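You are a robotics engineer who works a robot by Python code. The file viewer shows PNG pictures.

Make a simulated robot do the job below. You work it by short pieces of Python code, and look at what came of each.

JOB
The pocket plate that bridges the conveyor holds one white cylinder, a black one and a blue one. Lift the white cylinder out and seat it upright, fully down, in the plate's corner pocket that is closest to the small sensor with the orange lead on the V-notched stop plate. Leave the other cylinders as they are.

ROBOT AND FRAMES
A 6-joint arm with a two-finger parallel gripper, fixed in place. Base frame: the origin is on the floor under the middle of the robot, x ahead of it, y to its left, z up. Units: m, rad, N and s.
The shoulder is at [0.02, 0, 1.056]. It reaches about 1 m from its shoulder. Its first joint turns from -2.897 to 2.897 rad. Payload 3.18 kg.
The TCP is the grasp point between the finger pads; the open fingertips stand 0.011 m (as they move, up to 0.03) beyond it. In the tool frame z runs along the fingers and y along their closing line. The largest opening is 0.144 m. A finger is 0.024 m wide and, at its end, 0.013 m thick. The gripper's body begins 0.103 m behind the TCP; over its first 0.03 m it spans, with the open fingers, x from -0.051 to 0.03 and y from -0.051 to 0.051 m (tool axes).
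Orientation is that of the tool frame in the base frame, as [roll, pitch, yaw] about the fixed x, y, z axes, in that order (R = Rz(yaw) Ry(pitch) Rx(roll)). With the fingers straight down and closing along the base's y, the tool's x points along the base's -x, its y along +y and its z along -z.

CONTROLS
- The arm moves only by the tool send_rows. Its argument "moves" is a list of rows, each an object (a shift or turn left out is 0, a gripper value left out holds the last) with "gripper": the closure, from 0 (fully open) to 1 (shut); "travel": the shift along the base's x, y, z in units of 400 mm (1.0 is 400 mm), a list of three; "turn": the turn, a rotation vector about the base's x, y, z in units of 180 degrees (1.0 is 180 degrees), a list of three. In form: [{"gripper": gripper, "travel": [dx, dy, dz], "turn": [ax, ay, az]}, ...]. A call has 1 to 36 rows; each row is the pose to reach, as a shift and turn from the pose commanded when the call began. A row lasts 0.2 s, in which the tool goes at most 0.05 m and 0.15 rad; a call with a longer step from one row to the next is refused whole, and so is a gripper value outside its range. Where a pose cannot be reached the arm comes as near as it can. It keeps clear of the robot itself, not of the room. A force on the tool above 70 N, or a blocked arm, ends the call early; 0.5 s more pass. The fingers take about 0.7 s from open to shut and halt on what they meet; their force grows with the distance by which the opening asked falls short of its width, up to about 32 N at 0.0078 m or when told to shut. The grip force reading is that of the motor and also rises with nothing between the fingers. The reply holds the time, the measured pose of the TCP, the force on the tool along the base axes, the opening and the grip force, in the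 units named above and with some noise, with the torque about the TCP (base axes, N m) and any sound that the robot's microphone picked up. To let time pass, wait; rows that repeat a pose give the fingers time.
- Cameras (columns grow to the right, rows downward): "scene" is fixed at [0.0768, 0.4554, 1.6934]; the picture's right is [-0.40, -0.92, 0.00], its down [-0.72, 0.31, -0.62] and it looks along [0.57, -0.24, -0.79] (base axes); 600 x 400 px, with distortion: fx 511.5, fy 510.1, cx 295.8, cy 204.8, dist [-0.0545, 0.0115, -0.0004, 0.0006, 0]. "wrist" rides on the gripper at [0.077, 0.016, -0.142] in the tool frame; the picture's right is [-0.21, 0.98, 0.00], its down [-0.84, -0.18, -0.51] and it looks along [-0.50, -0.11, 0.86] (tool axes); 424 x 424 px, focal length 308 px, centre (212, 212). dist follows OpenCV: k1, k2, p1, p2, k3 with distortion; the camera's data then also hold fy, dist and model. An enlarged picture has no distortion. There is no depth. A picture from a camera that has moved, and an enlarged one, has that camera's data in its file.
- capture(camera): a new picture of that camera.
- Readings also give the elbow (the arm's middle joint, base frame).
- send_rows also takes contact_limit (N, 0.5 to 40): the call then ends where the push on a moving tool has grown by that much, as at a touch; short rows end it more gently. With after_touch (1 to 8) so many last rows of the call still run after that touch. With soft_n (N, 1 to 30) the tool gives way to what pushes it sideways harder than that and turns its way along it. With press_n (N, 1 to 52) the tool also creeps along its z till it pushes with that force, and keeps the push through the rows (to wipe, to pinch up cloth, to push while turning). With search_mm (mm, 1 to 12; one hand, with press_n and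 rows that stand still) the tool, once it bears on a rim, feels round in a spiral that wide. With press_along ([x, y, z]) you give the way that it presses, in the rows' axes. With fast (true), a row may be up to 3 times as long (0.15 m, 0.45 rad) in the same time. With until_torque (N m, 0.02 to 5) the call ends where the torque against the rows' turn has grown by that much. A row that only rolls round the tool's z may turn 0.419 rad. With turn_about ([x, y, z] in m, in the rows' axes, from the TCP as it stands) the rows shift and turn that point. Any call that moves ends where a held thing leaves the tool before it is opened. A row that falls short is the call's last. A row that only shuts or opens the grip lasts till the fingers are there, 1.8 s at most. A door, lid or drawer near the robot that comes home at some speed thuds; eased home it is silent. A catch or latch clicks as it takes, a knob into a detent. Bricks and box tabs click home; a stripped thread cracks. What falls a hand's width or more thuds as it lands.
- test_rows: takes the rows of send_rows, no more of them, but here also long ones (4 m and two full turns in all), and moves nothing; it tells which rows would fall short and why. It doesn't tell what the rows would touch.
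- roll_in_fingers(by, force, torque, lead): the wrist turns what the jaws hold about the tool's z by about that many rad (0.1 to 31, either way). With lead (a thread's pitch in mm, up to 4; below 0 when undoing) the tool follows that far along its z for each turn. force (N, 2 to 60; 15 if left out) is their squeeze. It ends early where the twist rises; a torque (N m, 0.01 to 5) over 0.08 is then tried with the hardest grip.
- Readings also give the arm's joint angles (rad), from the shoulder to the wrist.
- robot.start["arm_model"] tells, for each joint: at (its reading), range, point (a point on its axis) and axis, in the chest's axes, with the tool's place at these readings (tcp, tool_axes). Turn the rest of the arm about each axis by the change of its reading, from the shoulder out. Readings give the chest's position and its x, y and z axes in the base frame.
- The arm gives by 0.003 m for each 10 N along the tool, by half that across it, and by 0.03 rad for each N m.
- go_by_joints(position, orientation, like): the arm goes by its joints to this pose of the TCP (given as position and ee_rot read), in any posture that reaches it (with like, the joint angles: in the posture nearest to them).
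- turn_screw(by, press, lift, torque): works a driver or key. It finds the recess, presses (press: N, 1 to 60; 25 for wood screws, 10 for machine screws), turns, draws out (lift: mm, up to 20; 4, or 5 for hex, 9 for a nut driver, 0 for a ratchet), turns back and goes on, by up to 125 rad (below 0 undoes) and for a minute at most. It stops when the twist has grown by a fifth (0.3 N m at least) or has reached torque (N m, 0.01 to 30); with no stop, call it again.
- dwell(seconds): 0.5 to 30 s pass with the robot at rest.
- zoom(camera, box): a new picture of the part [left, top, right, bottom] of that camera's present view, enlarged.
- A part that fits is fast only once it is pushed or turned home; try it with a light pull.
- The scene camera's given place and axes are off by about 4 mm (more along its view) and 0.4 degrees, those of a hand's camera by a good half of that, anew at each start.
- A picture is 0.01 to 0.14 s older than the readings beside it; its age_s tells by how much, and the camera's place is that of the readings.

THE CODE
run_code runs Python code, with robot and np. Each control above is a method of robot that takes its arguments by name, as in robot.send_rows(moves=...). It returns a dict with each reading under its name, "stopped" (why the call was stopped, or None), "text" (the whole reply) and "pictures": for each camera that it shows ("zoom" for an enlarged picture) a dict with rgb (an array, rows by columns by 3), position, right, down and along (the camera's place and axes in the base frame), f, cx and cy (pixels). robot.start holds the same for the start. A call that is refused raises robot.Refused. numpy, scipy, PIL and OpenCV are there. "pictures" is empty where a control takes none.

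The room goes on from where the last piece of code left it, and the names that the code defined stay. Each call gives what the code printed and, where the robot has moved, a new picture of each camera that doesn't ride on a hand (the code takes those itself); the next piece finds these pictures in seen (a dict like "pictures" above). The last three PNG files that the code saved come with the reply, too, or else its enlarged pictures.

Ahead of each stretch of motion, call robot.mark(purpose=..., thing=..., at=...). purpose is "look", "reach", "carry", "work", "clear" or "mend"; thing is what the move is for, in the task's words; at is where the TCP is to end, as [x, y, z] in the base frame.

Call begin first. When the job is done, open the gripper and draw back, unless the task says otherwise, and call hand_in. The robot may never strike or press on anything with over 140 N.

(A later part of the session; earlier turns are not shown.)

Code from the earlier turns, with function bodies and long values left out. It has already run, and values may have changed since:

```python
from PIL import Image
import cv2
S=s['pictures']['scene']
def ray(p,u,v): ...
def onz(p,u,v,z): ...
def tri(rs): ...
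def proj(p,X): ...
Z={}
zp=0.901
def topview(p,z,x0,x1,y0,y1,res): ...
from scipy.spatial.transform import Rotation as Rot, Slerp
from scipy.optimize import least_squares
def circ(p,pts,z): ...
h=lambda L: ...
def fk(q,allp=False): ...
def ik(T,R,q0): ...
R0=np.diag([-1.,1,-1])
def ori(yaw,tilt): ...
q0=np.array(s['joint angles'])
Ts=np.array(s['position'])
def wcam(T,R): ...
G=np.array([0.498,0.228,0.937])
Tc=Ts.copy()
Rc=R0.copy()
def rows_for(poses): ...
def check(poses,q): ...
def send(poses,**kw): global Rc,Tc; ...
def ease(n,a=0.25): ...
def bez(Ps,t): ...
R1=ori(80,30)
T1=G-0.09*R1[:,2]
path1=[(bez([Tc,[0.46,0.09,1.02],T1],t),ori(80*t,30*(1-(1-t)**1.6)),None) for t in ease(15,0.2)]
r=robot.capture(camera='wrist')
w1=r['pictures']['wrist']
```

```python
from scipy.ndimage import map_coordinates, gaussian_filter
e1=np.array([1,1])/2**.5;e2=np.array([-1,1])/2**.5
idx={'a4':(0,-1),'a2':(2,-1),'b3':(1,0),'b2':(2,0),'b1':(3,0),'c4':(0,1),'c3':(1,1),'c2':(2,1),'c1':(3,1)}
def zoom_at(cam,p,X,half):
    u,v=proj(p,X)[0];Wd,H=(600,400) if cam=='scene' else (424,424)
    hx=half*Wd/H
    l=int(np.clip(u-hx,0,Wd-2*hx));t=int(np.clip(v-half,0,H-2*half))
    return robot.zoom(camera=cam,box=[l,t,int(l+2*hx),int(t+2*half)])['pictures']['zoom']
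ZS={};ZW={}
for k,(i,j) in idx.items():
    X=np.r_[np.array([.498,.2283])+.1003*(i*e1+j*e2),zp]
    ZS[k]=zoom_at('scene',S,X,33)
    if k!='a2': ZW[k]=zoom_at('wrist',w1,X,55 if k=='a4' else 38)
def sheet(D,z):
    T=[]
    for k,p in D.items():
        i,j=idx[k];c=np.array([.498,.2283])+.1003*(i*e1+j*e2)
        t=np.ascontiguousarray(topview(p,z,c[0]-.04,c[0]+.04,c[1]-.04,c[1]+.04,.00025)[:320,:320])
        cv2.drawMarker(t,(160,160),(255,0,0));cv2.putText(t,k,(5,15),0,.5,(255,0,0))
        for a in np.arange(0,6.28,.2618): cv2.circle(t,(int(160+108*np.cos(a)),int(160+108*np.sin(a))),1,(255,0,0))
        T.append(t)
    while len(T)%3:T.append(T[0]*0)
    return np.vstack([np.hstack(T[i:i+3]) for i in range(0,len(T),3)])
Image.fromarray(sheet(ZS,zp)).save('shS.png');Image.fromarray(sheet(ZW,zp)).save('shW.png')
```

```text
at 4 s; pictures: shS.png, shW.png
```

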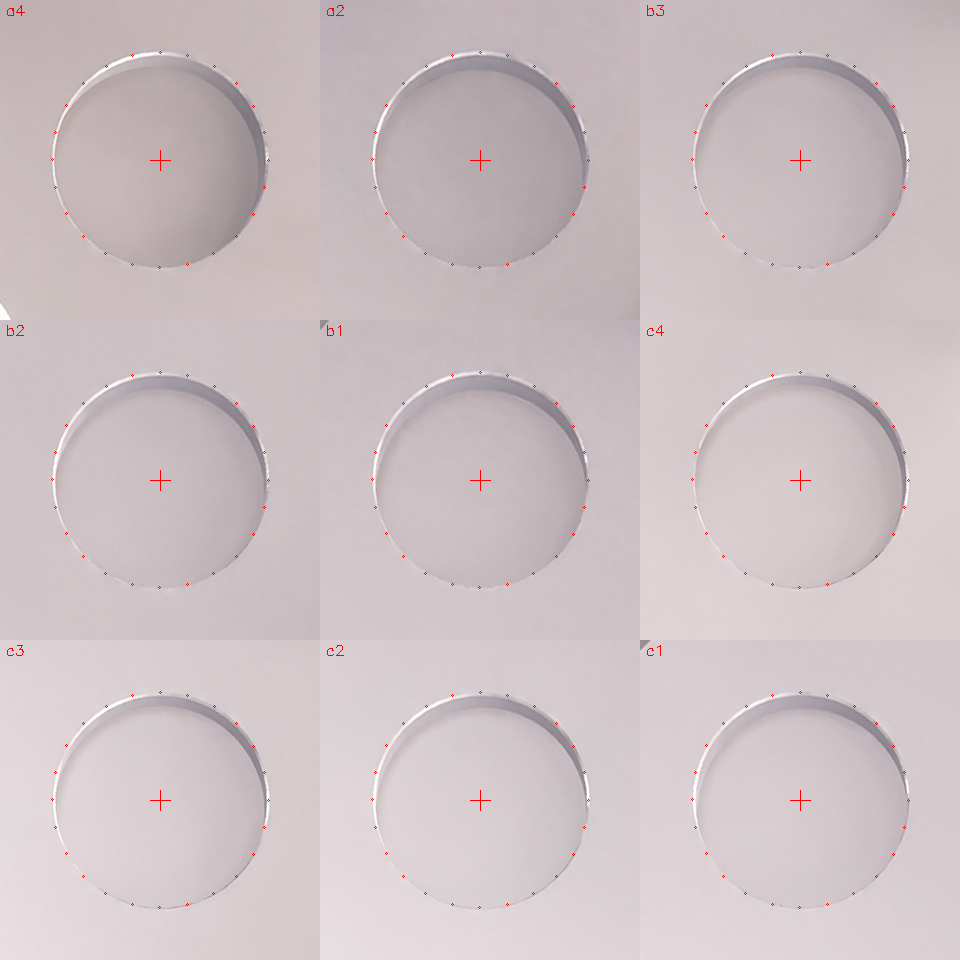

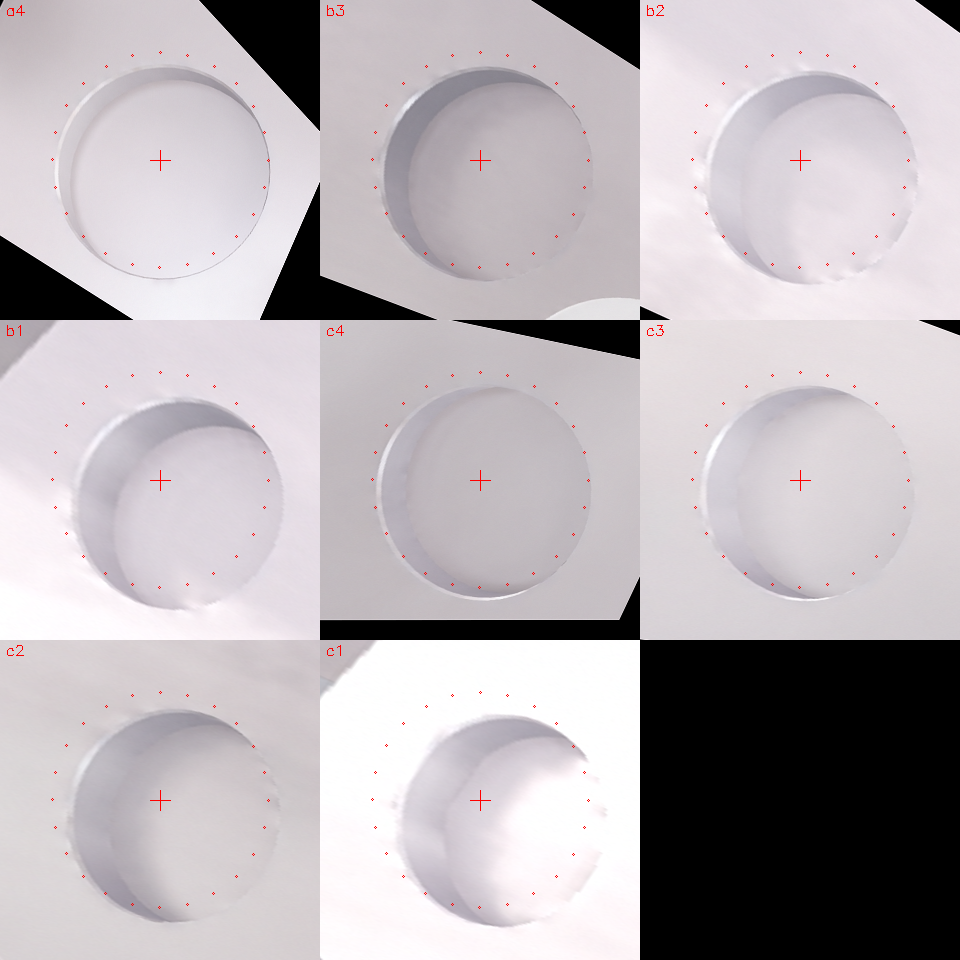

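```python
Tm1=np.array([0.4904,0.1817,1.0133]);Rm1=Rot.from_euler('xyz',[-3.139,0.523,-1.741]).as_matrix()
ims=[];ZF={}
for cam,p,half in (('wrist',w1,36),('scene',S,25)):
    row=[]
    for sg in (1,-1):
        C=np.array([Tm1+Rm1@np.array([x,sg*0.07185,0.011]) for x in (-.012,.012)])
        zz=zoom_at(cam,p,C.mean(0),half);ZF[cam,sg]=zz
        im=np.ascontiguousarray(zz['rgb']).copy()
        print(cam,sg,proj(zz,C),zz['f'],im.shape)
        for u,v in proj(zz,C): cv2.drawMarker(im,(int(round(u)),int(round(v))),(255,0,0),0,8)
        row.append(im)
    Image.fromarray(np.hstack(row)).save(f'f_{cam}.png')
```

```text
wrist 1 [[214.9691 334.8783]
 [216.3161  91.768 ]] 1813.9 (424, 424, 3)
wrist -1 [[263.4154 311.8937]
 [165.9184 108.4279]] 1813.9 (424, 424, 3)
scene 1 [[252.648  195.0703]
 [346.2161 205.1712]] 4010.6 (396, 600, 3)
scene -1 [[259.5397 189.8654]
 [347.3056 206.7484]] 4030.9 (396, 600, 3)
at 4 s; pictures: f_wrist.png, f_scene.png
```

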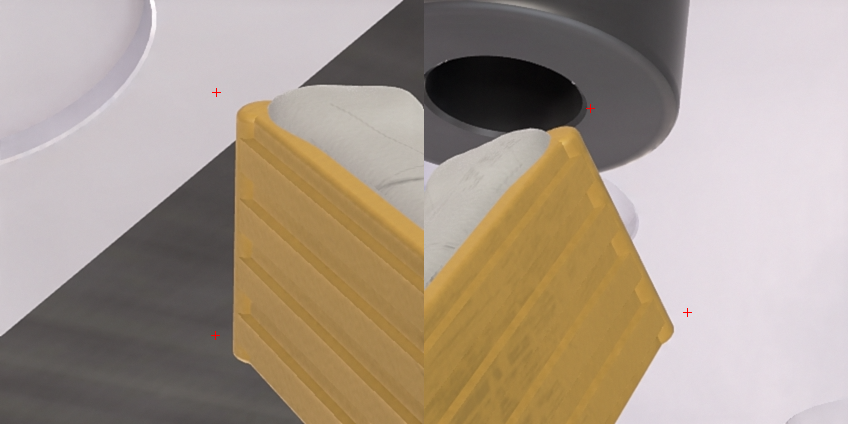

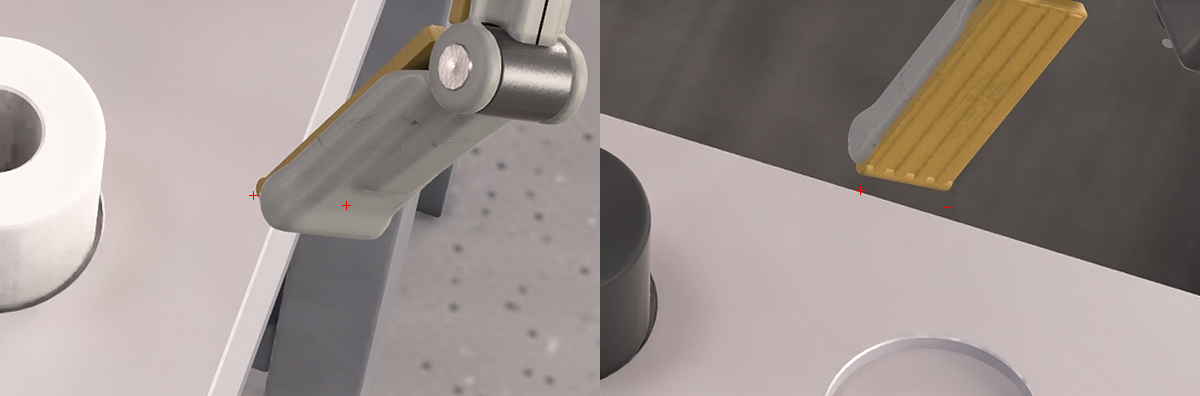

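```python
def nrm(p,u,v):
    o,d=ray(p,u,v);B=np.array([p['right'],p['down'],p['along']]);c=np.linalg.solve(B.T,d);return c[:2]/c[2]
def nX(p,X):
    B=np.array([p['right'],p['down'],p['along']]);c=B@(np.array(X)-p['position']);return c[:2]/c[2]
obs=[] # (cam, picture pose, feature, normalised xy, sigma)
offW={'a4':(2,11),'b3':(6.5,13.5),'b2':(10.5,17),'b1':(17.5,23.5),'c4':(3.5,12.5),'c3':(7,13.5),'c2':(15,16),'c1':(20,20.5)}
for k,(i,j) in idx.items():
    X=np.r_[np.array([.498,.2283])+.1003*(i*e1+j*e2),zp]
    obs.append(('s',S,('pk',i,j),nX(S,X),0.0003))
    if k in offW: obs.append(('w',w1,('pk',i,j),nX(w1,X-0.00025*np.array([offW[k][1],offW[k][0],0])),0.0007))
obs.append(('s',S,('top',),nX(S,[0.49799,0.22793,0.935]),0.0003))
cw,_=circ(Z['wcyl'],h([(196,572),(690,520),(415,716),(470,378),(290,690),(600,657)]),0.935);print(cw,_)
obs.append(('w',w1,('top',),nX(w1,[cw[0],cw[1],0.935]),0.001))
for cam,sg,sx,u,v in [('wrist',1,-1,234,358),('wrist',1,1,237,106),('wrist',-1,-1,251,330),('wrist',-1,1,149,128),('scene',1,-1,256,188),('scene',-1,-1,257,174),('scene',-1,1,350,191)]:
    obs.append((cam[0],w1 if cam=='wrist' else S,('pad',sg,sx),nrm(ZF[cam,sg],u,v),0.002 if cam=='wrist' else 0.001))
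def model(x,ft):
    if ft[0]=='pk':
        a=np.pi/4+x[3];return np.array([x[0]+x[4]*(ft[1]*np.cos(a)-ft[2]*np.sin(a)),x[1]+x[4]*(ft[1]*np.sin(a)+ft[2]*np.cos(a)),x[2]])
    if ft[0]=='top': return x[:3]+x[5:8]
    if ft[0]=='pad': return Tm1+Rm1@np.array([ft[2]*x[8],ft[1]*x[9],x[10]])
def corr(p,e):
    B=np.array([p['right'],p['down'],p['along']]);q=dict(p)
    q['position']=np.array(p['position'])+B.T@e[:3]
    B2=Rot.from_rotvec(e[3:]).as_matrix()@B
    q['right'],q['down'],q['along']=B2;return q
def res(x):
    o=[]
    for c,p,ft,n,sg in obs:
        o+=list((nX(corr(p,x[11:17] if c=='s' else x[17:23]),model(x,ft))-n)/sg)
    o+=list(x[11:17]/[.003,.003,.005,.005,.005,.005])+list(x[17:23]/[.0017,.0017,.003,.003,.003,.003])
    o+=list(x[5:7]/0.0007)+[(x[8]-.012)/.001,(x[9]-.07185)/.0005,(x[10]-.010)/.002]
    return np.array(o)
x0=np.r_[.498,.2283,.901,0,.1,0,0,.035,.012,.07185,.011,np.zeros(12)]
o=least_squares(res,x0,x_scale=0.001);xb=o.x;sd=np.sqrt(np.diag(np.linalg.inv(o.jac.T@o.jac)))
print(xb);print(sd);print(o.fun.round(1))
print('top',model(xb,('top',)),'c1',model(xb,('pk',3,1)))
```

```text
[0.4955 0.2283 0.0249] 0.00040410620945123543
[ 0.4955  0.2277  0.9011  0.0011  0.0999 -0.     -0.0002  0.0345  0.0121  0.0722  0.0084  0.0007  0.0003  0.0022  0.0017 -0.0009  0.0016  0.0001 -0.0016
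  0.0007  0.006   0.0011  0.0021]
[0.0003 0.0009 0.0016 0.0021 0.0005 0.0002 0.0003 0.0004 0.0002 0.0004 0.0015 0.0018 0.0018 0.0039 0.0018 0.0019 0.0019 0.0004 0.0008 0.0014 0.0011 0.0021
 0.0013]
[-0.2  0.4 -0.2 -0.3 -0.1 -0.2  0.1  0.2  0.4  0.4  0.1 -0.   0.3 -0.  -0.1 -0.4 -0.1  0.2  0.2  0.5 -0.8  0.2  0.3  0.4 -0.5 -0.   0.3  0.1  0.5  0.6  0.1
 -0.2  0.  -0.1 -0.3 -0.3  0.3 -0.2  0.  -0.8  0.2  0.2  0.   0.5  0.3 -0.7 -0.7 -1.3  0.5 -0.2 -0.6 -0.1  0.2  0.1  0.4  0.3 -0.2  0.3  0.1 -1.   0.2  2.
  0.4  0.7 -0.  -0.3  0.1  0.7 -0.8]
top [0.4955 0.2275 0.9356] c1 [0.6364 0.5104 0.9011]
at 4 s; pictures: none, as the robot has not moved
```

```python
cyl=model(xb,('top',));goal=model(xb,('pk',3,1))
def rad(y): return np.array([np.cos(np.radians(y)),np.sin(np.radians(y)),0])
Tg=np.r_[cyl[:2],0.9385]-0.008*rad(80)
off=np.array([0.0,0.001,0.001])
path2=[(Tc+(Tg+off-Tc)*t,R1,min(0.44,0.44*(i+1)/4)) for i,t in enumerate(ease(7,0.3))]
check(path2,np.array([-0.115, 0.318, 0.0, 1.908, 0.672, 0.874, -1.712]))
robot.mark(purpose='reach',thing='white cylinder',at=Tg.round(4).tolist())
r2=send(path2);print(Tg)
w2=robot.capture(camera='wrist')['pictures']['wrist']
Image.fromarray(w2['rgb']).resize((848,848),Image.LANCZOS).save('w2.png')
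zz=zoom_at('scene',S,cyl,45);Image.fromarray(zz['rgb']).resize((1200,792),Image.LANCZOS).save('s2.png')
```

```text
[0.4904 0.1855 1.0113] step 0.004 0.000 [-0.12  0.32  0.    1.91  0.68  0.87 -1.71] 0.0000 0.11
[0.491  0.1909 1.0003] step 0.012 0.000 [-0.13  0.34  0.    1.92  0.69  0.84 -1.72] 0.0000 0.22
[0.4918 0.1984 0.9849] step 0.017 0.000 [-0.15  0.37  0.    1.93  0.72  0.8  -1.75] 0.0000 0.33
[0.4926 0.2059 0.9695] step 0.017 0.000 [-0.17  0.39  0.    1.94  0.75  0.77 -1.77] 0.0000 0.44
[0.4934 0.2134 0.9542] step 0.017 0.000 [-0.18  0.42  0.    1.95  0.78  0.73 -1.79] 0.0000 0.44
[0.4939 0.2188 0.9432] step 0.012 0.000 [-0.19  0.44  0.    1.95  0.8   0.71 -1.81] 0.0000 0.44
[0.4941 0.2206 0.9395] step 0.004 0.000 [-0.2   0.45  0.    1.95  0.81  0.7  -1.82] 0.0000 0.44
clock: 5.5
position: [0.4948, 0.2197, 0.9379]
ee_rot: [-3.14, 0.523, -1.741]
wrist_force: [-0.4, -0.3, -0.2]
ft_torque: [0.05, -0.04, -0.01]
grip_width: 0.0805
gripper_force: 0.0
joint angles: [-0.195, 0.452, 0.0, 1.957, 0.805, 0.7, -1.826]
elbow: [0.2209, 0.0384, 1.3916]
joints allow a turn about the tool's z of: [4.712, -1.047]
chest position: [-0.0003, -0.0006, 1.0566]
chest axes: [[1.0, 0.0, 0.0], [0.0, 1.0, 0.0], [0.0, 0.0, 1.0]]
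[0.4941 0.2196 0.9385]
at 5 s; pictures: scene, w2.png, s2.png
```

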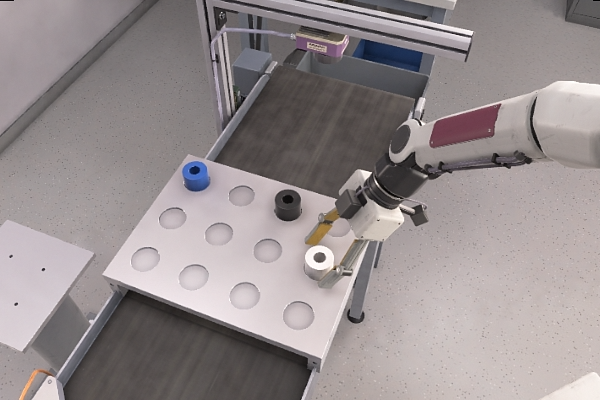

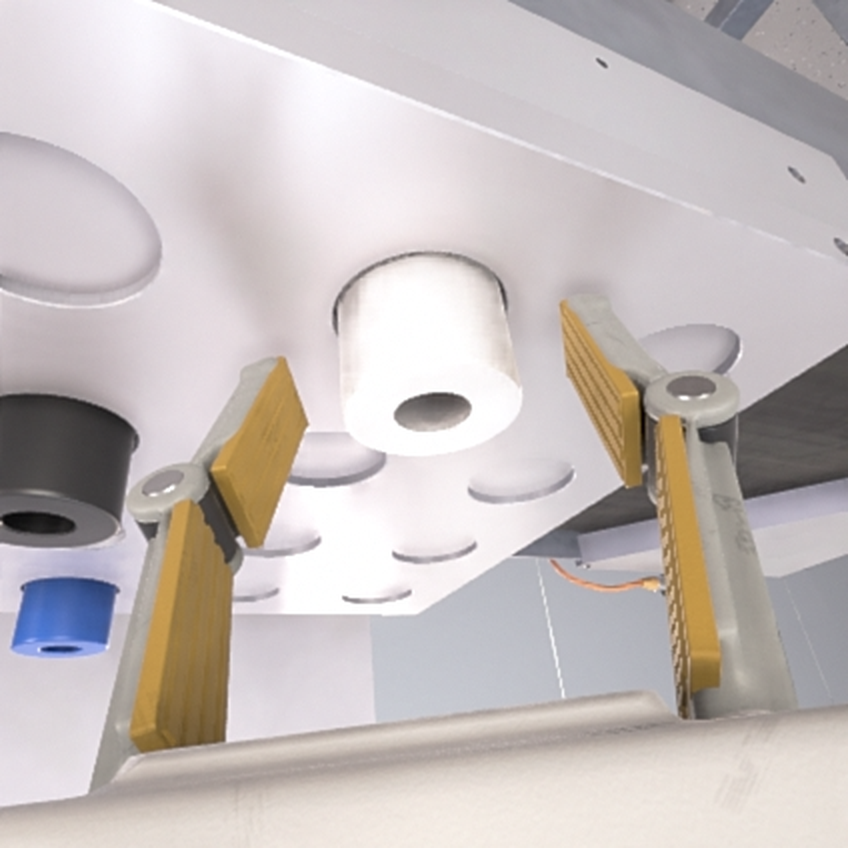

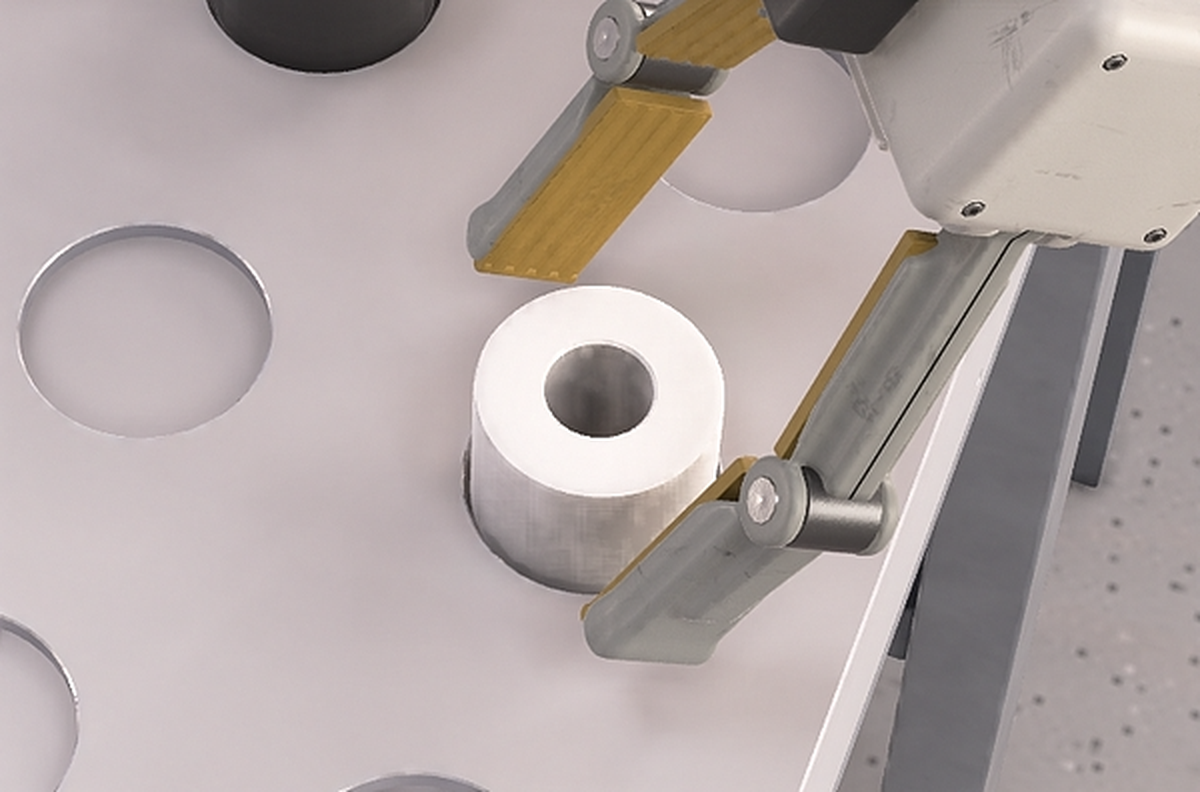

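```python
eS,eW=xb[11:17],xb[17:23]
Tm2=np.array(r2['position']);Rm2=Rot.from_euler('xyz',r2['ee_rot']).as_matrix()
X=onz(corr(w2,eW),(433-.5)/2,(413-.5)/2,0.9356);d=Rm2.T@(X-Tm2);print(X,d)
tip,_=tri([ray(corr(w2,eW),284/2,357/2),ray(corr(zz,eS),573/2,282/2)]);print('tip',tip,Rm2.T@(tip-Tm2),_)
if abs(d[1])<0.0015:
    r3=send([(Tc,Rc,1.0)])
    w3=robot.capture(camera='wrist')['pictures']['wrist']
    zw3=robot.zoom(camera='wrist',box=[137,105,287,255])['pictures']['zoom']
    Image.fromarray(zw3['rgb']).resize((848,848),Image.LANCZOS).save('w3.png')
    zs3=zoom_at('scene',S,cyl,33);Image.fromarray(zs3['rgb']).resize((1200,792),Image.LANCZOS).save('s3.png')
```

```text
[0.4952 0.228  0.9356] [-0.006   0.001   0.0061]
tip [0.5341 0.2144 0.9122] [ 0.0116 -0.0396  0.023 ] [np.float64(0.00018645624124895448), np.float64(0.00018645624124865914)]
clock: 6.7
position: [0.4948, 0.2194, 0.9377]
ee_rot: [-3.14, 0.523, -1.741]
wrist_force: [-0.3, -0.6, 0.4]
mean force: [0.09, 0.05, -0.19]
ft_torque: [0.01, 0.0, 0.02]
grip_width: 0.0504
gripper_force: 31.4
joint angles: [-0.195, 0.452, 0.0, 1.958, 0.805, 0.7, -1.826]
elbow: [0.2209, 0.0384, 1.3916]
joints allow a turn about the tool's z of: [4.712, -1.047]
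chest position: [-0.0003, -0.0006, 1.0566]
chest axes: [[1.0, 0.0, 0.0], [0.0, 1.0, 0.0], [0.0, 0.0, 1.0]]
at 7 s; pictures: scene, w3.png, s3.png
```

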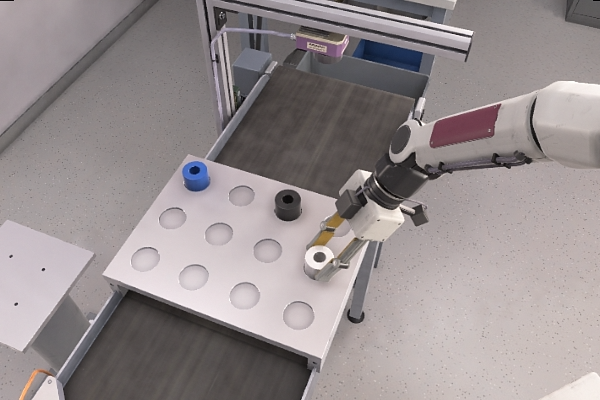

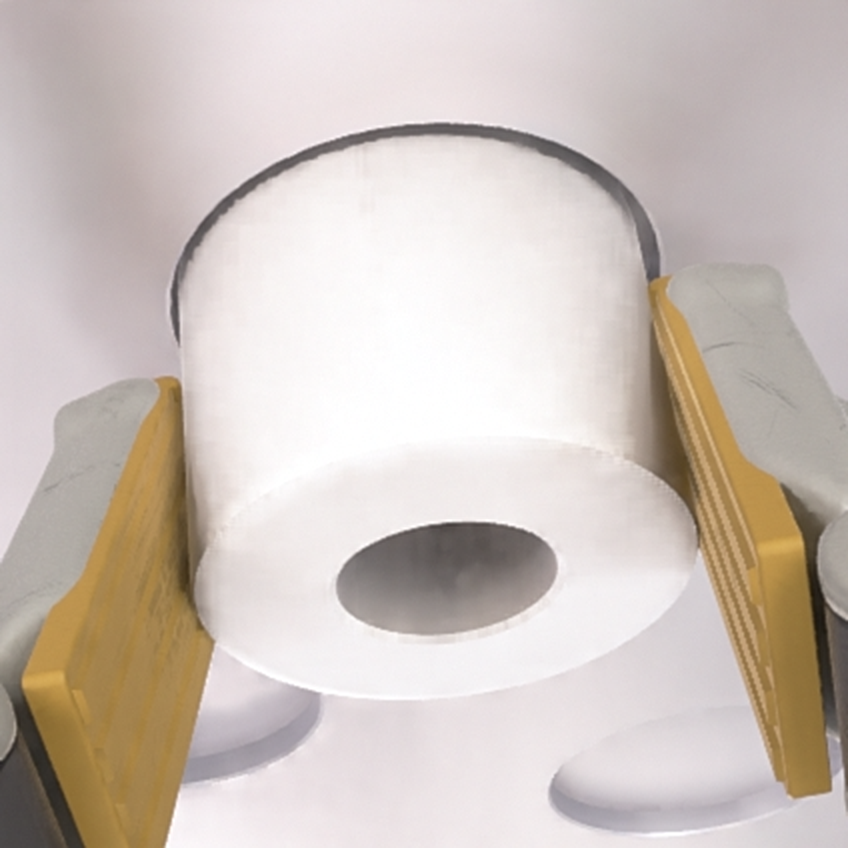

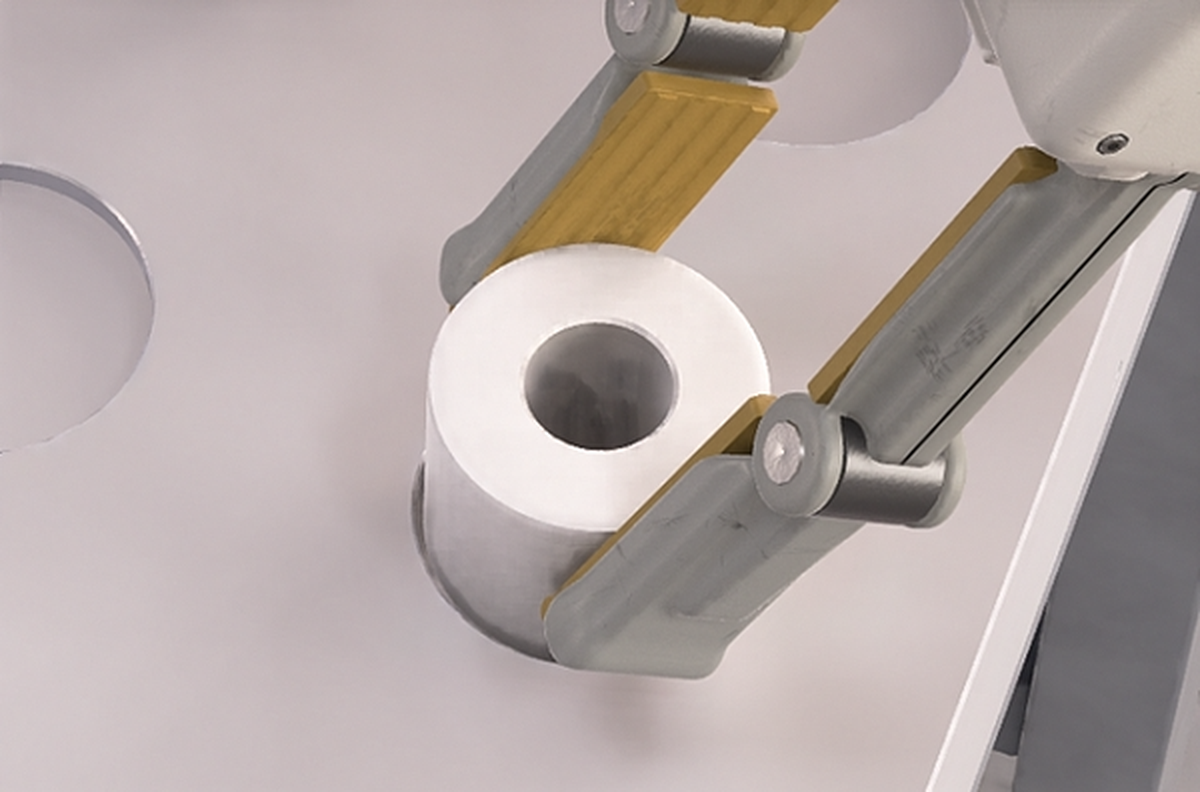

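```python
Tm3=(np.array(r3['position'])+Tm2)/2;Tc3=Tc.copy()
dr=(cyl-Tm3)@rad(80);print('radial offset',dr)
YAW=50;R2=ori(YAW,30)
Tseat=np.r_[goal[:2],Tm3[2]]-dr*rad(YAW)
bias=Tc3-Tm3;print(bias)
Th=Tseat+bias+[0,0,0.015]
A=Tc+[0,0,0.014]
path3=[(Tc+[0,0,0.004],R1,None),(A,R1,None)]
n=14
for k in range(1,n+1):
    t=k/n;t=t+0.35*t*t*(1-t)
    u=3*t*t-2*t**3
    path3.append((bez([A,A+[0,0,0.05],Th+[0,0,0.04],Th],t),ori(80+(YAW-80)*u,30),None))
check(path3,np.array(r3['joint angles']))
tr=robot.test_rows(moves=rows_for(path3))['text'];print(tr)
if 'every row is in reach' in tr:
    robot.mark(purpose='carry',thing='white cylinder',at=Tseat.round(4).tolist())
    r4=send(path3);print(Tseat)
    w4=robot.capture(camera='wrist')['pictures']['wrist']
    zw4=robot.zoom(camera='wrist',box=[137,90,287,240])['pictures']['zoom']
    Image.fromarray(zw4['rgb']).resize((848,848),Image.LANCZOS).save('w4.png')
    zs4=zoom_at('scene',S,goal+[0,0,.02],33);Image.fromarray(zs4['rgb']).resize((1200,792),Image.LANCZOS).save('s4.png')
```

```text
radial offset 0.00796166910308311
[-0.0007  0.0011  0.0017]
[0.4941 0.2206 0.9435] step 0.004 0.000 [-0.2   0.45  0.    1.95  0.8   0.71 -1.81] 0.0000 None
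[0.4941 0.2206 0.9535] step 0.010 0.000 [-0.2   0.43  0.    1.94  0.78  0.73 -1.78] 0.0000 None
[0.4962 0.225  0.9635] step 0.011 0.008 [-0.21  0.42  0.    1.93  0.76  0.74 -1.74] 0.0000 None
[0.5023 0.2377 0.972 ] step 0.016 0.023 [-0.23  0.42  0.    1.9   0.74  0.74 -1.67] 0.0000 None
[0.512  0.258  0.9788] step 0.023 0.037 [-0.27  0.43  0.    1.85  0.72  0.72 -1.57] 0.0000 None
[0.5247 0.2843 0.9836] step 0.030 0.049 [-0.33  0.45  0.    1.79  0.69  0.7  -1.45] 0.0000 None
[0.5394 0.3151 0.9866] step 0.034 0.057 [-0.38  0.49  0.    1.72  0.64  0.67 -1.3 ] 0.0000 None
[0.5553 0.3482 0.9878] step 0.037 0.061 [-0.44  0.53  0.    1.63  0.58  0.65 -1.13] 0.0000 None
[0.5713 0.3816 0.9872] step 0.037 0.061 [-0.49  0.59  0.    1.53  0.5   0.64 -0.96] 0.0000 None
[0.5866 0.4134 0.9851] step 0.035 0.058 [-0.54  0.65  0.    1.42  0.42  0.64 -0.79] 0.0000 None
[0.6002 0.4419 0.9817] step 0.032 0.052 [-0.58  0.72  0.    1.31  0.34  0.65 -0.63] 0.0000 None
[0.6116 0.4657 0.9772] step 0.027 0.044 [-0.61  0.78  0.    1.21  0.27  0.67 -0.51] 0.0000 None
[0.6204 0.4839 0.9719] step 0.021 0.034 [-0.63  0.83  0.    1.12  0.22  0.69 -0.41] 0.0000 None
[0.6264 0.4964 0.9662] step 0.015 0.023 [-0.65  0.87  0.    1.06  0.19  0.71 -0.35] 0.0000 None
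[0.6297 0.5033 0.9602] step 0.010 0.013 [-0.65  0.9   0.    1.02  0.17  0.71 -0.32] 0.0000 None
[0.6306 0.5053 0.9545] step 0.006 0.004 [-0.66  0.91  0.    1.02  0.17  0.7  -0.32] 0.0000 None
every row is in reach
clock: 8.7
position: [0.5395, 0.3167, 0.9859]
ee_rot: [-3.141, 0.525, -1.918]
wrist_force: [-0.2, -0.4, -0.5]
ft_torque: [0.0, -0.02, 0.0]
grip_width: 0.012
gripper_force: 2.9
joint angles: [-0.382, 0.487, 0.0, 1.726, 0.649, 0.667, -1.304]
elbow: [0.2209, 0.0806, 1.3883]
joints allow a turn about the tool's z of: [4.189, -1.571]
chest position: [-0.0003, -0.0006, 1.0566]
chest axes: [[1.0, 0.0, 0.0], [0.0, 1.0, 0.0], [0.0, 0.0, 1.0]]
stopped in row 8: the held thing left the tool; the commanded pose is now the measured one
[0.6313 0.5043 0.9378]
at 9 s; pictures: scene, w4.png, s4.png
```

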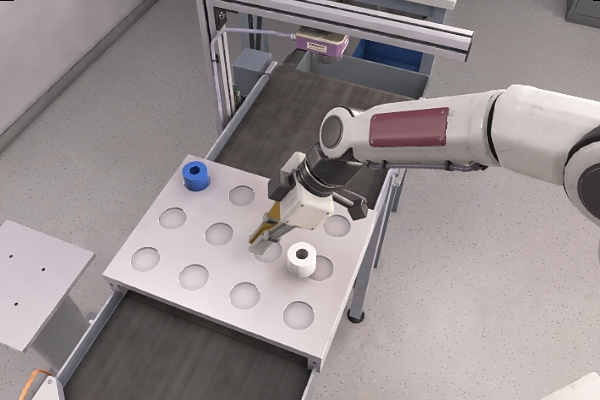

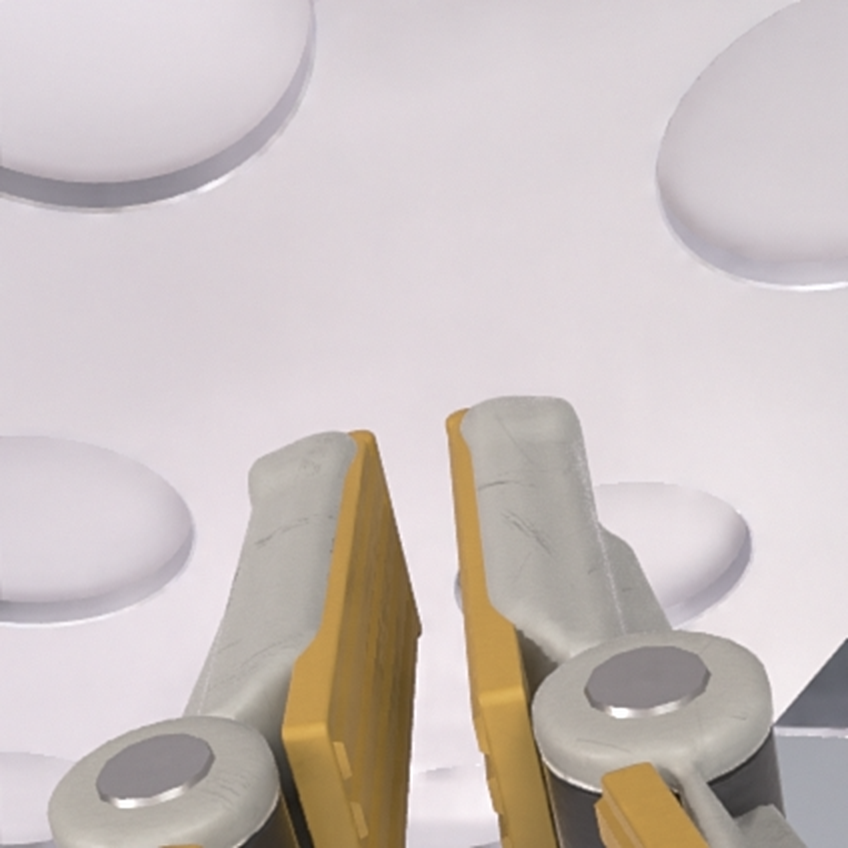

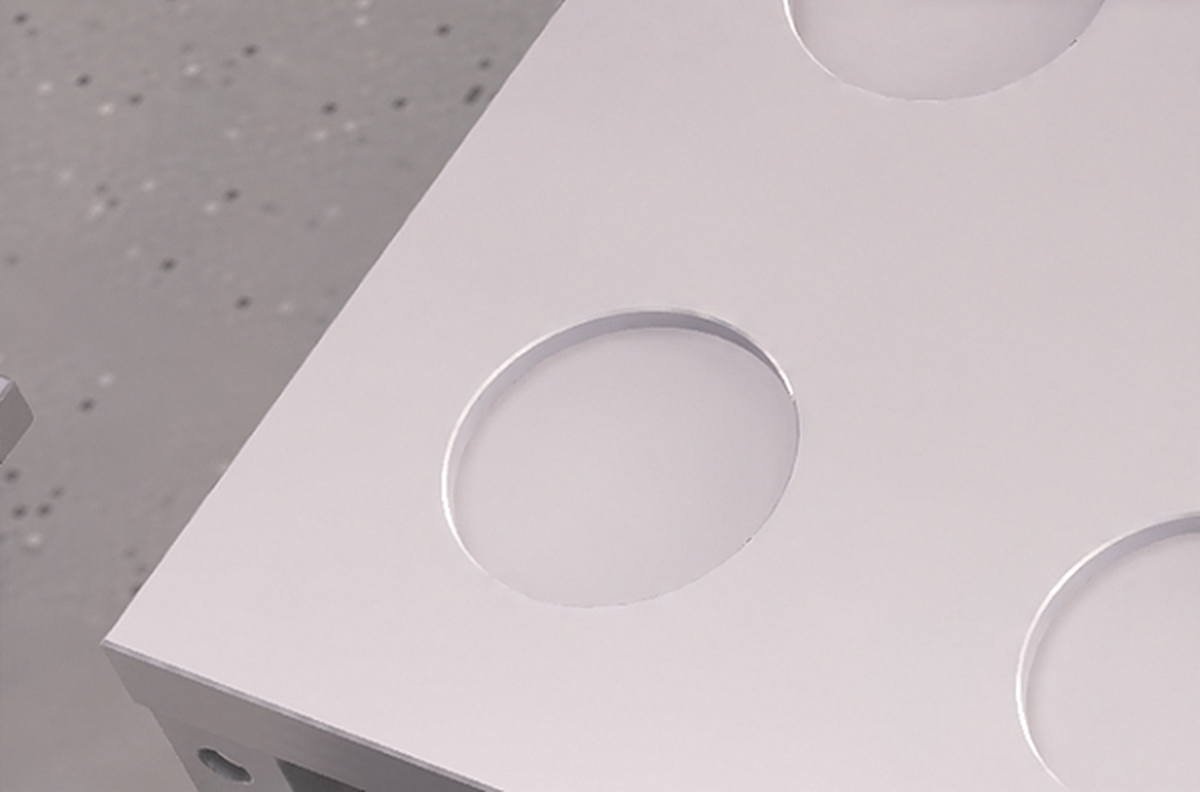

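```python
Tc=np.array(r4['position']);Rc=Rot.from_euler('xyz',r4['ee_rot']).as_matrix()
zs5=zoom_at('scene',S,[0.515,0.26,0.92],33);Image.fromarray(zs5['rgb']).resize((1200,792),Image.LANCZOS).save('s5.png')
w5=robot.capture(camera='wrist')['pictures']['wrist'];Image.fromarray(w5['rgb']).resize((848,848),Image.LANCZOS).save('w5.png')
zs6=zoom_at('scene',S,Tc,40);Image.fromarray(zs6['rgb']).resize((1200,792),Image.LANCZOS).save('s6.png')
# pad corners (x=+0.012 side) in the tool frame while gripping
def on_tool_x(p,u,v,T,R,x):
    o,d=ray(p,u,v);o=R.T@(o-T);d=R.T@d;return o+d*(x-o[0])/d[0]
for n,(u,v) in dict(Ltip=(179,380),Lroot=(64,675),Rtip=(650,283),Rroot=(760,545)).items():
    print(n,on_tool_x(corr(zw3,eW),u/2,v/2,Tm3,Rm2,0.012))
for n,(u,v) in dict(Ltip=(285,358),Lroot=(226,470),Rtip=(560,303),Rroot=(622,395)).items():
    print('open',n,on_tool_x(corr(w2,eW),u/2,v/2,Tm3,Rm2,0.012))
for n,(u,v) in dict(Ltip=(374,433),Lroot=(327,725),Rtip=(446,417),Rroot=(478,697)).items():
    print('now',n,on_tool_x(corr(zw4,eW),u/2,v/2,Tc,Rc,0.012))
```

```text
Ltip [ 0.012  -0.0234  0.0242]
Lroot [ 0.012  -0.0254 -0.0307]
Rtip [0.012  0.0254 0.025 ]
Rroot [ 0.012   0.0274 -0.0302]
open Ltip [ 0.012  -0.0385  0.0209]
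open Lroot [ 0.012  -0.0401 -0.0347]
open Rtip [0.012  0.0407 0.0212]
open Rroot [ 0.012   0.0427 -0.0333]
now Ltip [ 0.012  -0.0042  0.0277]
now Lroot [ 0.012  -0.0063 -0.0284]
now Rtip [0.012  0.0034 0.0281]
now Rroot [ 0.012   0.0053 -0.0283]
at 9 s; pictures: s5.png, w5.png, s6.png
```

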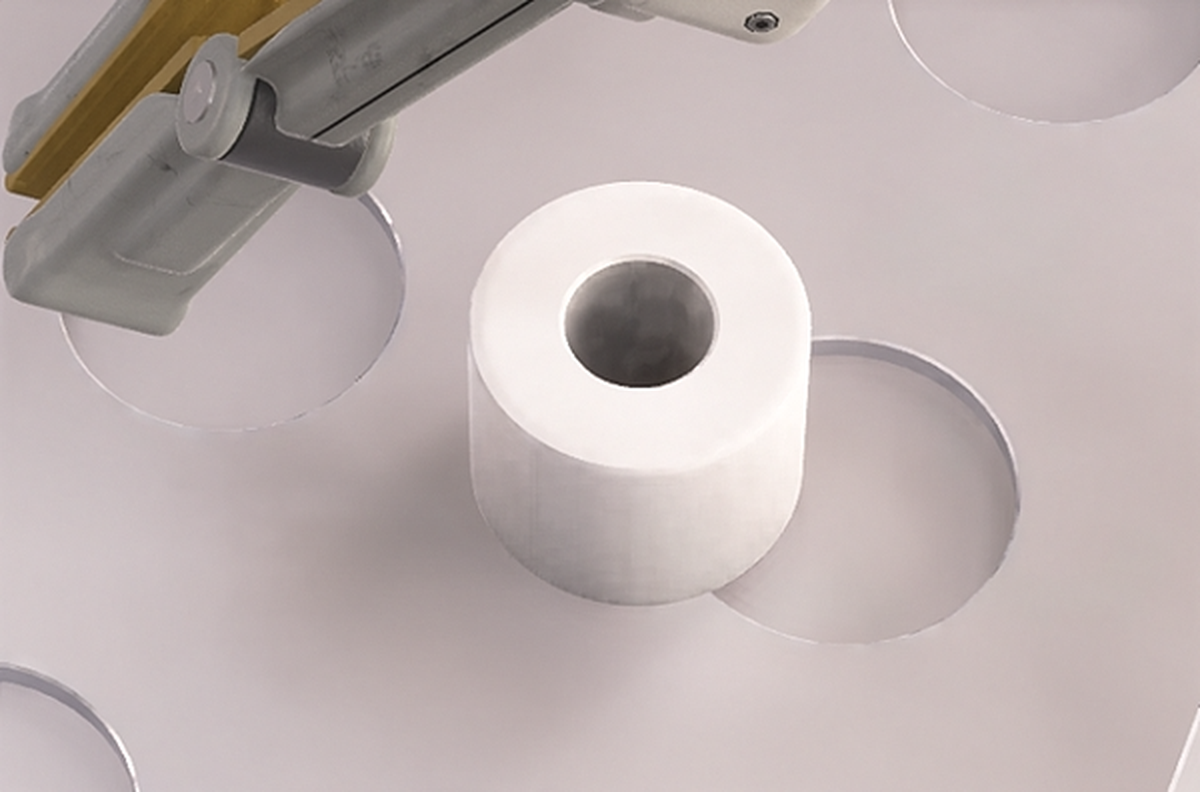

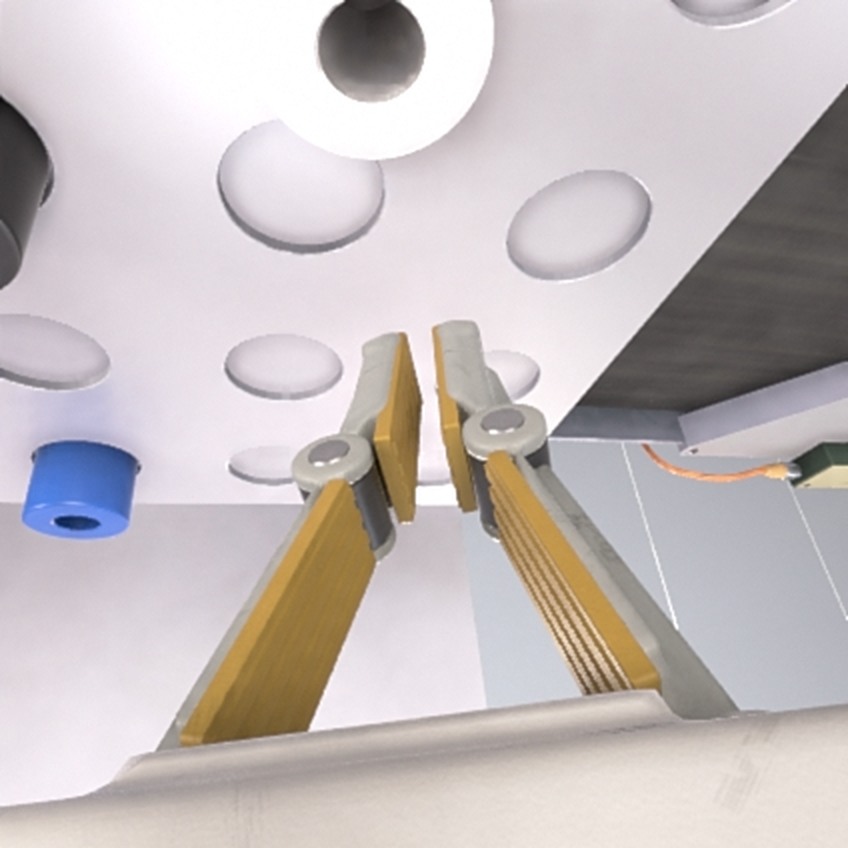

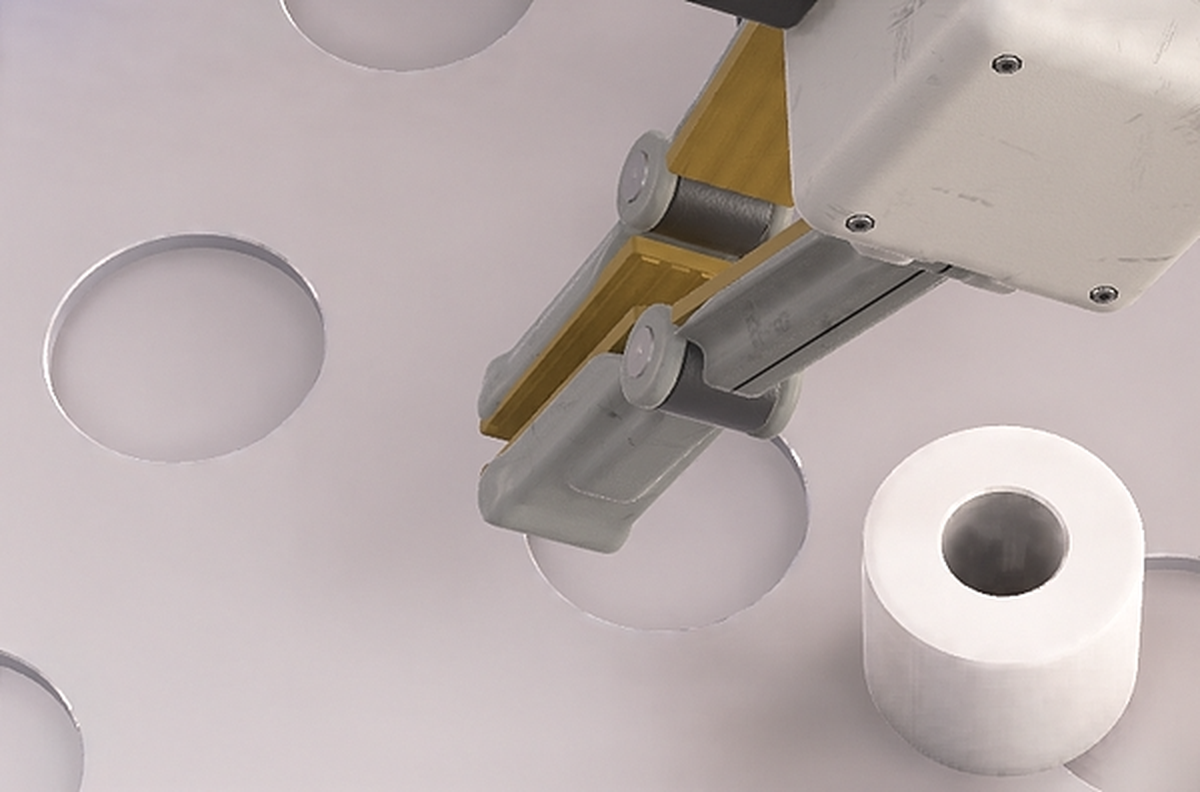

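```python
zs5c=corr(zs5,eS)
print('bottom',circ(zs5c,h([(640,605),(520,565),(760,560),(476,505),(797,505),(575,595),(705,594)]),0.9016))
for z in (0.938,0.94,0.941,0.942):
    print(z,circ(zs5c,h([(470,325),(641,181),(812,325),(641,472),(520,222),(762,222)]),z), onz(corr(w5,eW),371/2,48/2,z))
print(tri([ray(zs5c,640/2,321/2),ray(corr(w5,eW),371/2,50/2)]))
print('before grip',onz(corr(zz,eS),599/2,388/2,0.9356),'after grip',onz(corr(zs3,eS),599/2,383/2,0.9356))
print(Rot.from_matrix(Rc@ori(70,30).T).as_rotvec())
```

```text
bottom (array([0.5121, 0.2538, 0.0254]), np.float64(9.681388988021927e-05))
0.938 (array([0.5126, 0.2532, 0.025 ]), np.float64(0.00017640422451135548)) [0.5118 0.255  0.938 ]
0.94 (array([0.5114, 0.2538, 0.025 ]), np.float64(0.00017593598697816099)) [0.5113 0.2541 0.94  ]
0.941 (array([0.5108, 0.254 , 0.0249]), np.float64(0.00017570186818027106)) [0.511  0.2536 0.941 ]
0.942 (array([0.5103, 0.2543, 0.0249]), np.float64(0.00017546774940850607)) [0.5108 0.2531 0.942 ]
(array([0.5113, 0.254 , 0.9409]), [np.float64(2.7393475725300393e-06), np.float64(2.73934757242957e-06)])
before grip [0.4957 0.2274 0.9356] after grip [0.4961 0.2272 0.9356]
[ 0.0011 -0.001   0.0016]
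at 9 s; pictures: none, as the robot has not moved
```

```python
cyl2=np.array([0.5113,0.2539,0.9405]);R3=ori(70,30);Rc=R3.copy()
Tg2=np.r_[cyl2[:2],0.9400]-0.011*rad(70)
P0=Tc.copy()
path4=[(bez([P0,P0-0.06*rad(70)+[0,0,0.008],Tg2-0.008*rad(70)+[0,0,0.055],Tg2+[0,0,0.0005]],t),R3,0.44) for t in ease(10,0.3)]
check(path4,np.array(r4['joint angles']))
robot.mark(purpose='mend',thing='white cylinder',at=Tg2.round(4).tolist())
r5=send(path4);print(Tg2)
w6=robot.capture(camera='wrist')['pictures']['wrist']
zw6=robot.zoom(camera='wrist',box=[122,95,302,275])['pictures']['zoom']
Image.fromarray(zw6['rgb']).resize((848,848),Image.LANCZOS).save('w6.png')
zs7=zoom_at('scene',S,cyl2,40);Image.fromarray(zs7['rgb']).resize((1200,792),Image.LANCZOS).save('s7.png')
```

```text
[0.538  0.3127 0.9865] step 0.004 0.000 [-0.38  0.48  0.    1.73  0.65  0.67 -1.31] 0.0000 0.44
[0.5338 0.3015 0.988 ] step 0.012 0.000 [-0.36  0.46  0.    1.76  0.66  0.67 -1.33] 0.0000 0.44
[0.5273 0.2849 0.9896] step 0.018 0.000 [-0.33  0.44  0.    1.8   0.67  0.67 -1.37] 0.0000 0.44
[0.5204 0.2686 0.9896] step 0.018 0.000 [-0.31  0.41  0.    1.84  0.69  0.67 -1.42] 0.0000 0.44
[0.5148 0.2562 0.9866] step 0.014 0.000 [-0.29  0.4   0.    1.88  0.71  0.67 -1.46] 0.0000 0.44
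[0.5106 0.2477 0.9798] step 0.012 0.000 [-0.27  0.39  0.    1.91  0.73  0.66 -1.5 ] 0.0000 0.44
[0.508  0.2431 0.9684] step 0.013 0.000 [-0.26  0.4   0.    1.93  0.76  0.63 -1.55] 0.0000 0.44
[0.5072 0.2423 0.9546] step 0.014 0.000 [-0.26  0.42  0.    1.95  0.8   0.61 -1.6 ] 0.0000 0.44
[0.5074 0.2431 0.9443] step 0.010 0.000 [-0.26  0.44  0.    1.96  0.83  0.59 -1.63] 0.0000 0.44
[0.5075 0.2436 0.9405] step 0.004 0.000 [-0.26  0.45  0.    1.96  0.84  0.58 -1.64] 0.0000 0.44
clock: 11.2
position: [0.5046, 0.2437, 0.9399]
ee_rot: [-3.141, 0.527, -1.918]
wrist_force: [-0.1, 0.5, -0.5]
ft_torque: [0.02, -0.01, 0.01]
grip_width: 0.0801
gripper_force: 0.1
joint angles: [-0.26, 0.44, 0.0, 1.974, 0.853, 0.579, -1.656]
elbow: [0.217, 0.0521, 1.3954]
joints allow a turn about the tool's z of: [4.538, -1.396]
chest position: [-0.0003, -0.0006, 1.0566]
chest axes: [[1.0, 0.0, 0.0], [0.0, 1.0, 0.0], [0.0, 0.0, 1.0]]
[0.5075 0.2436 0.94  ]
at 11 s; pictures: scene, w6.png, s7.png
```

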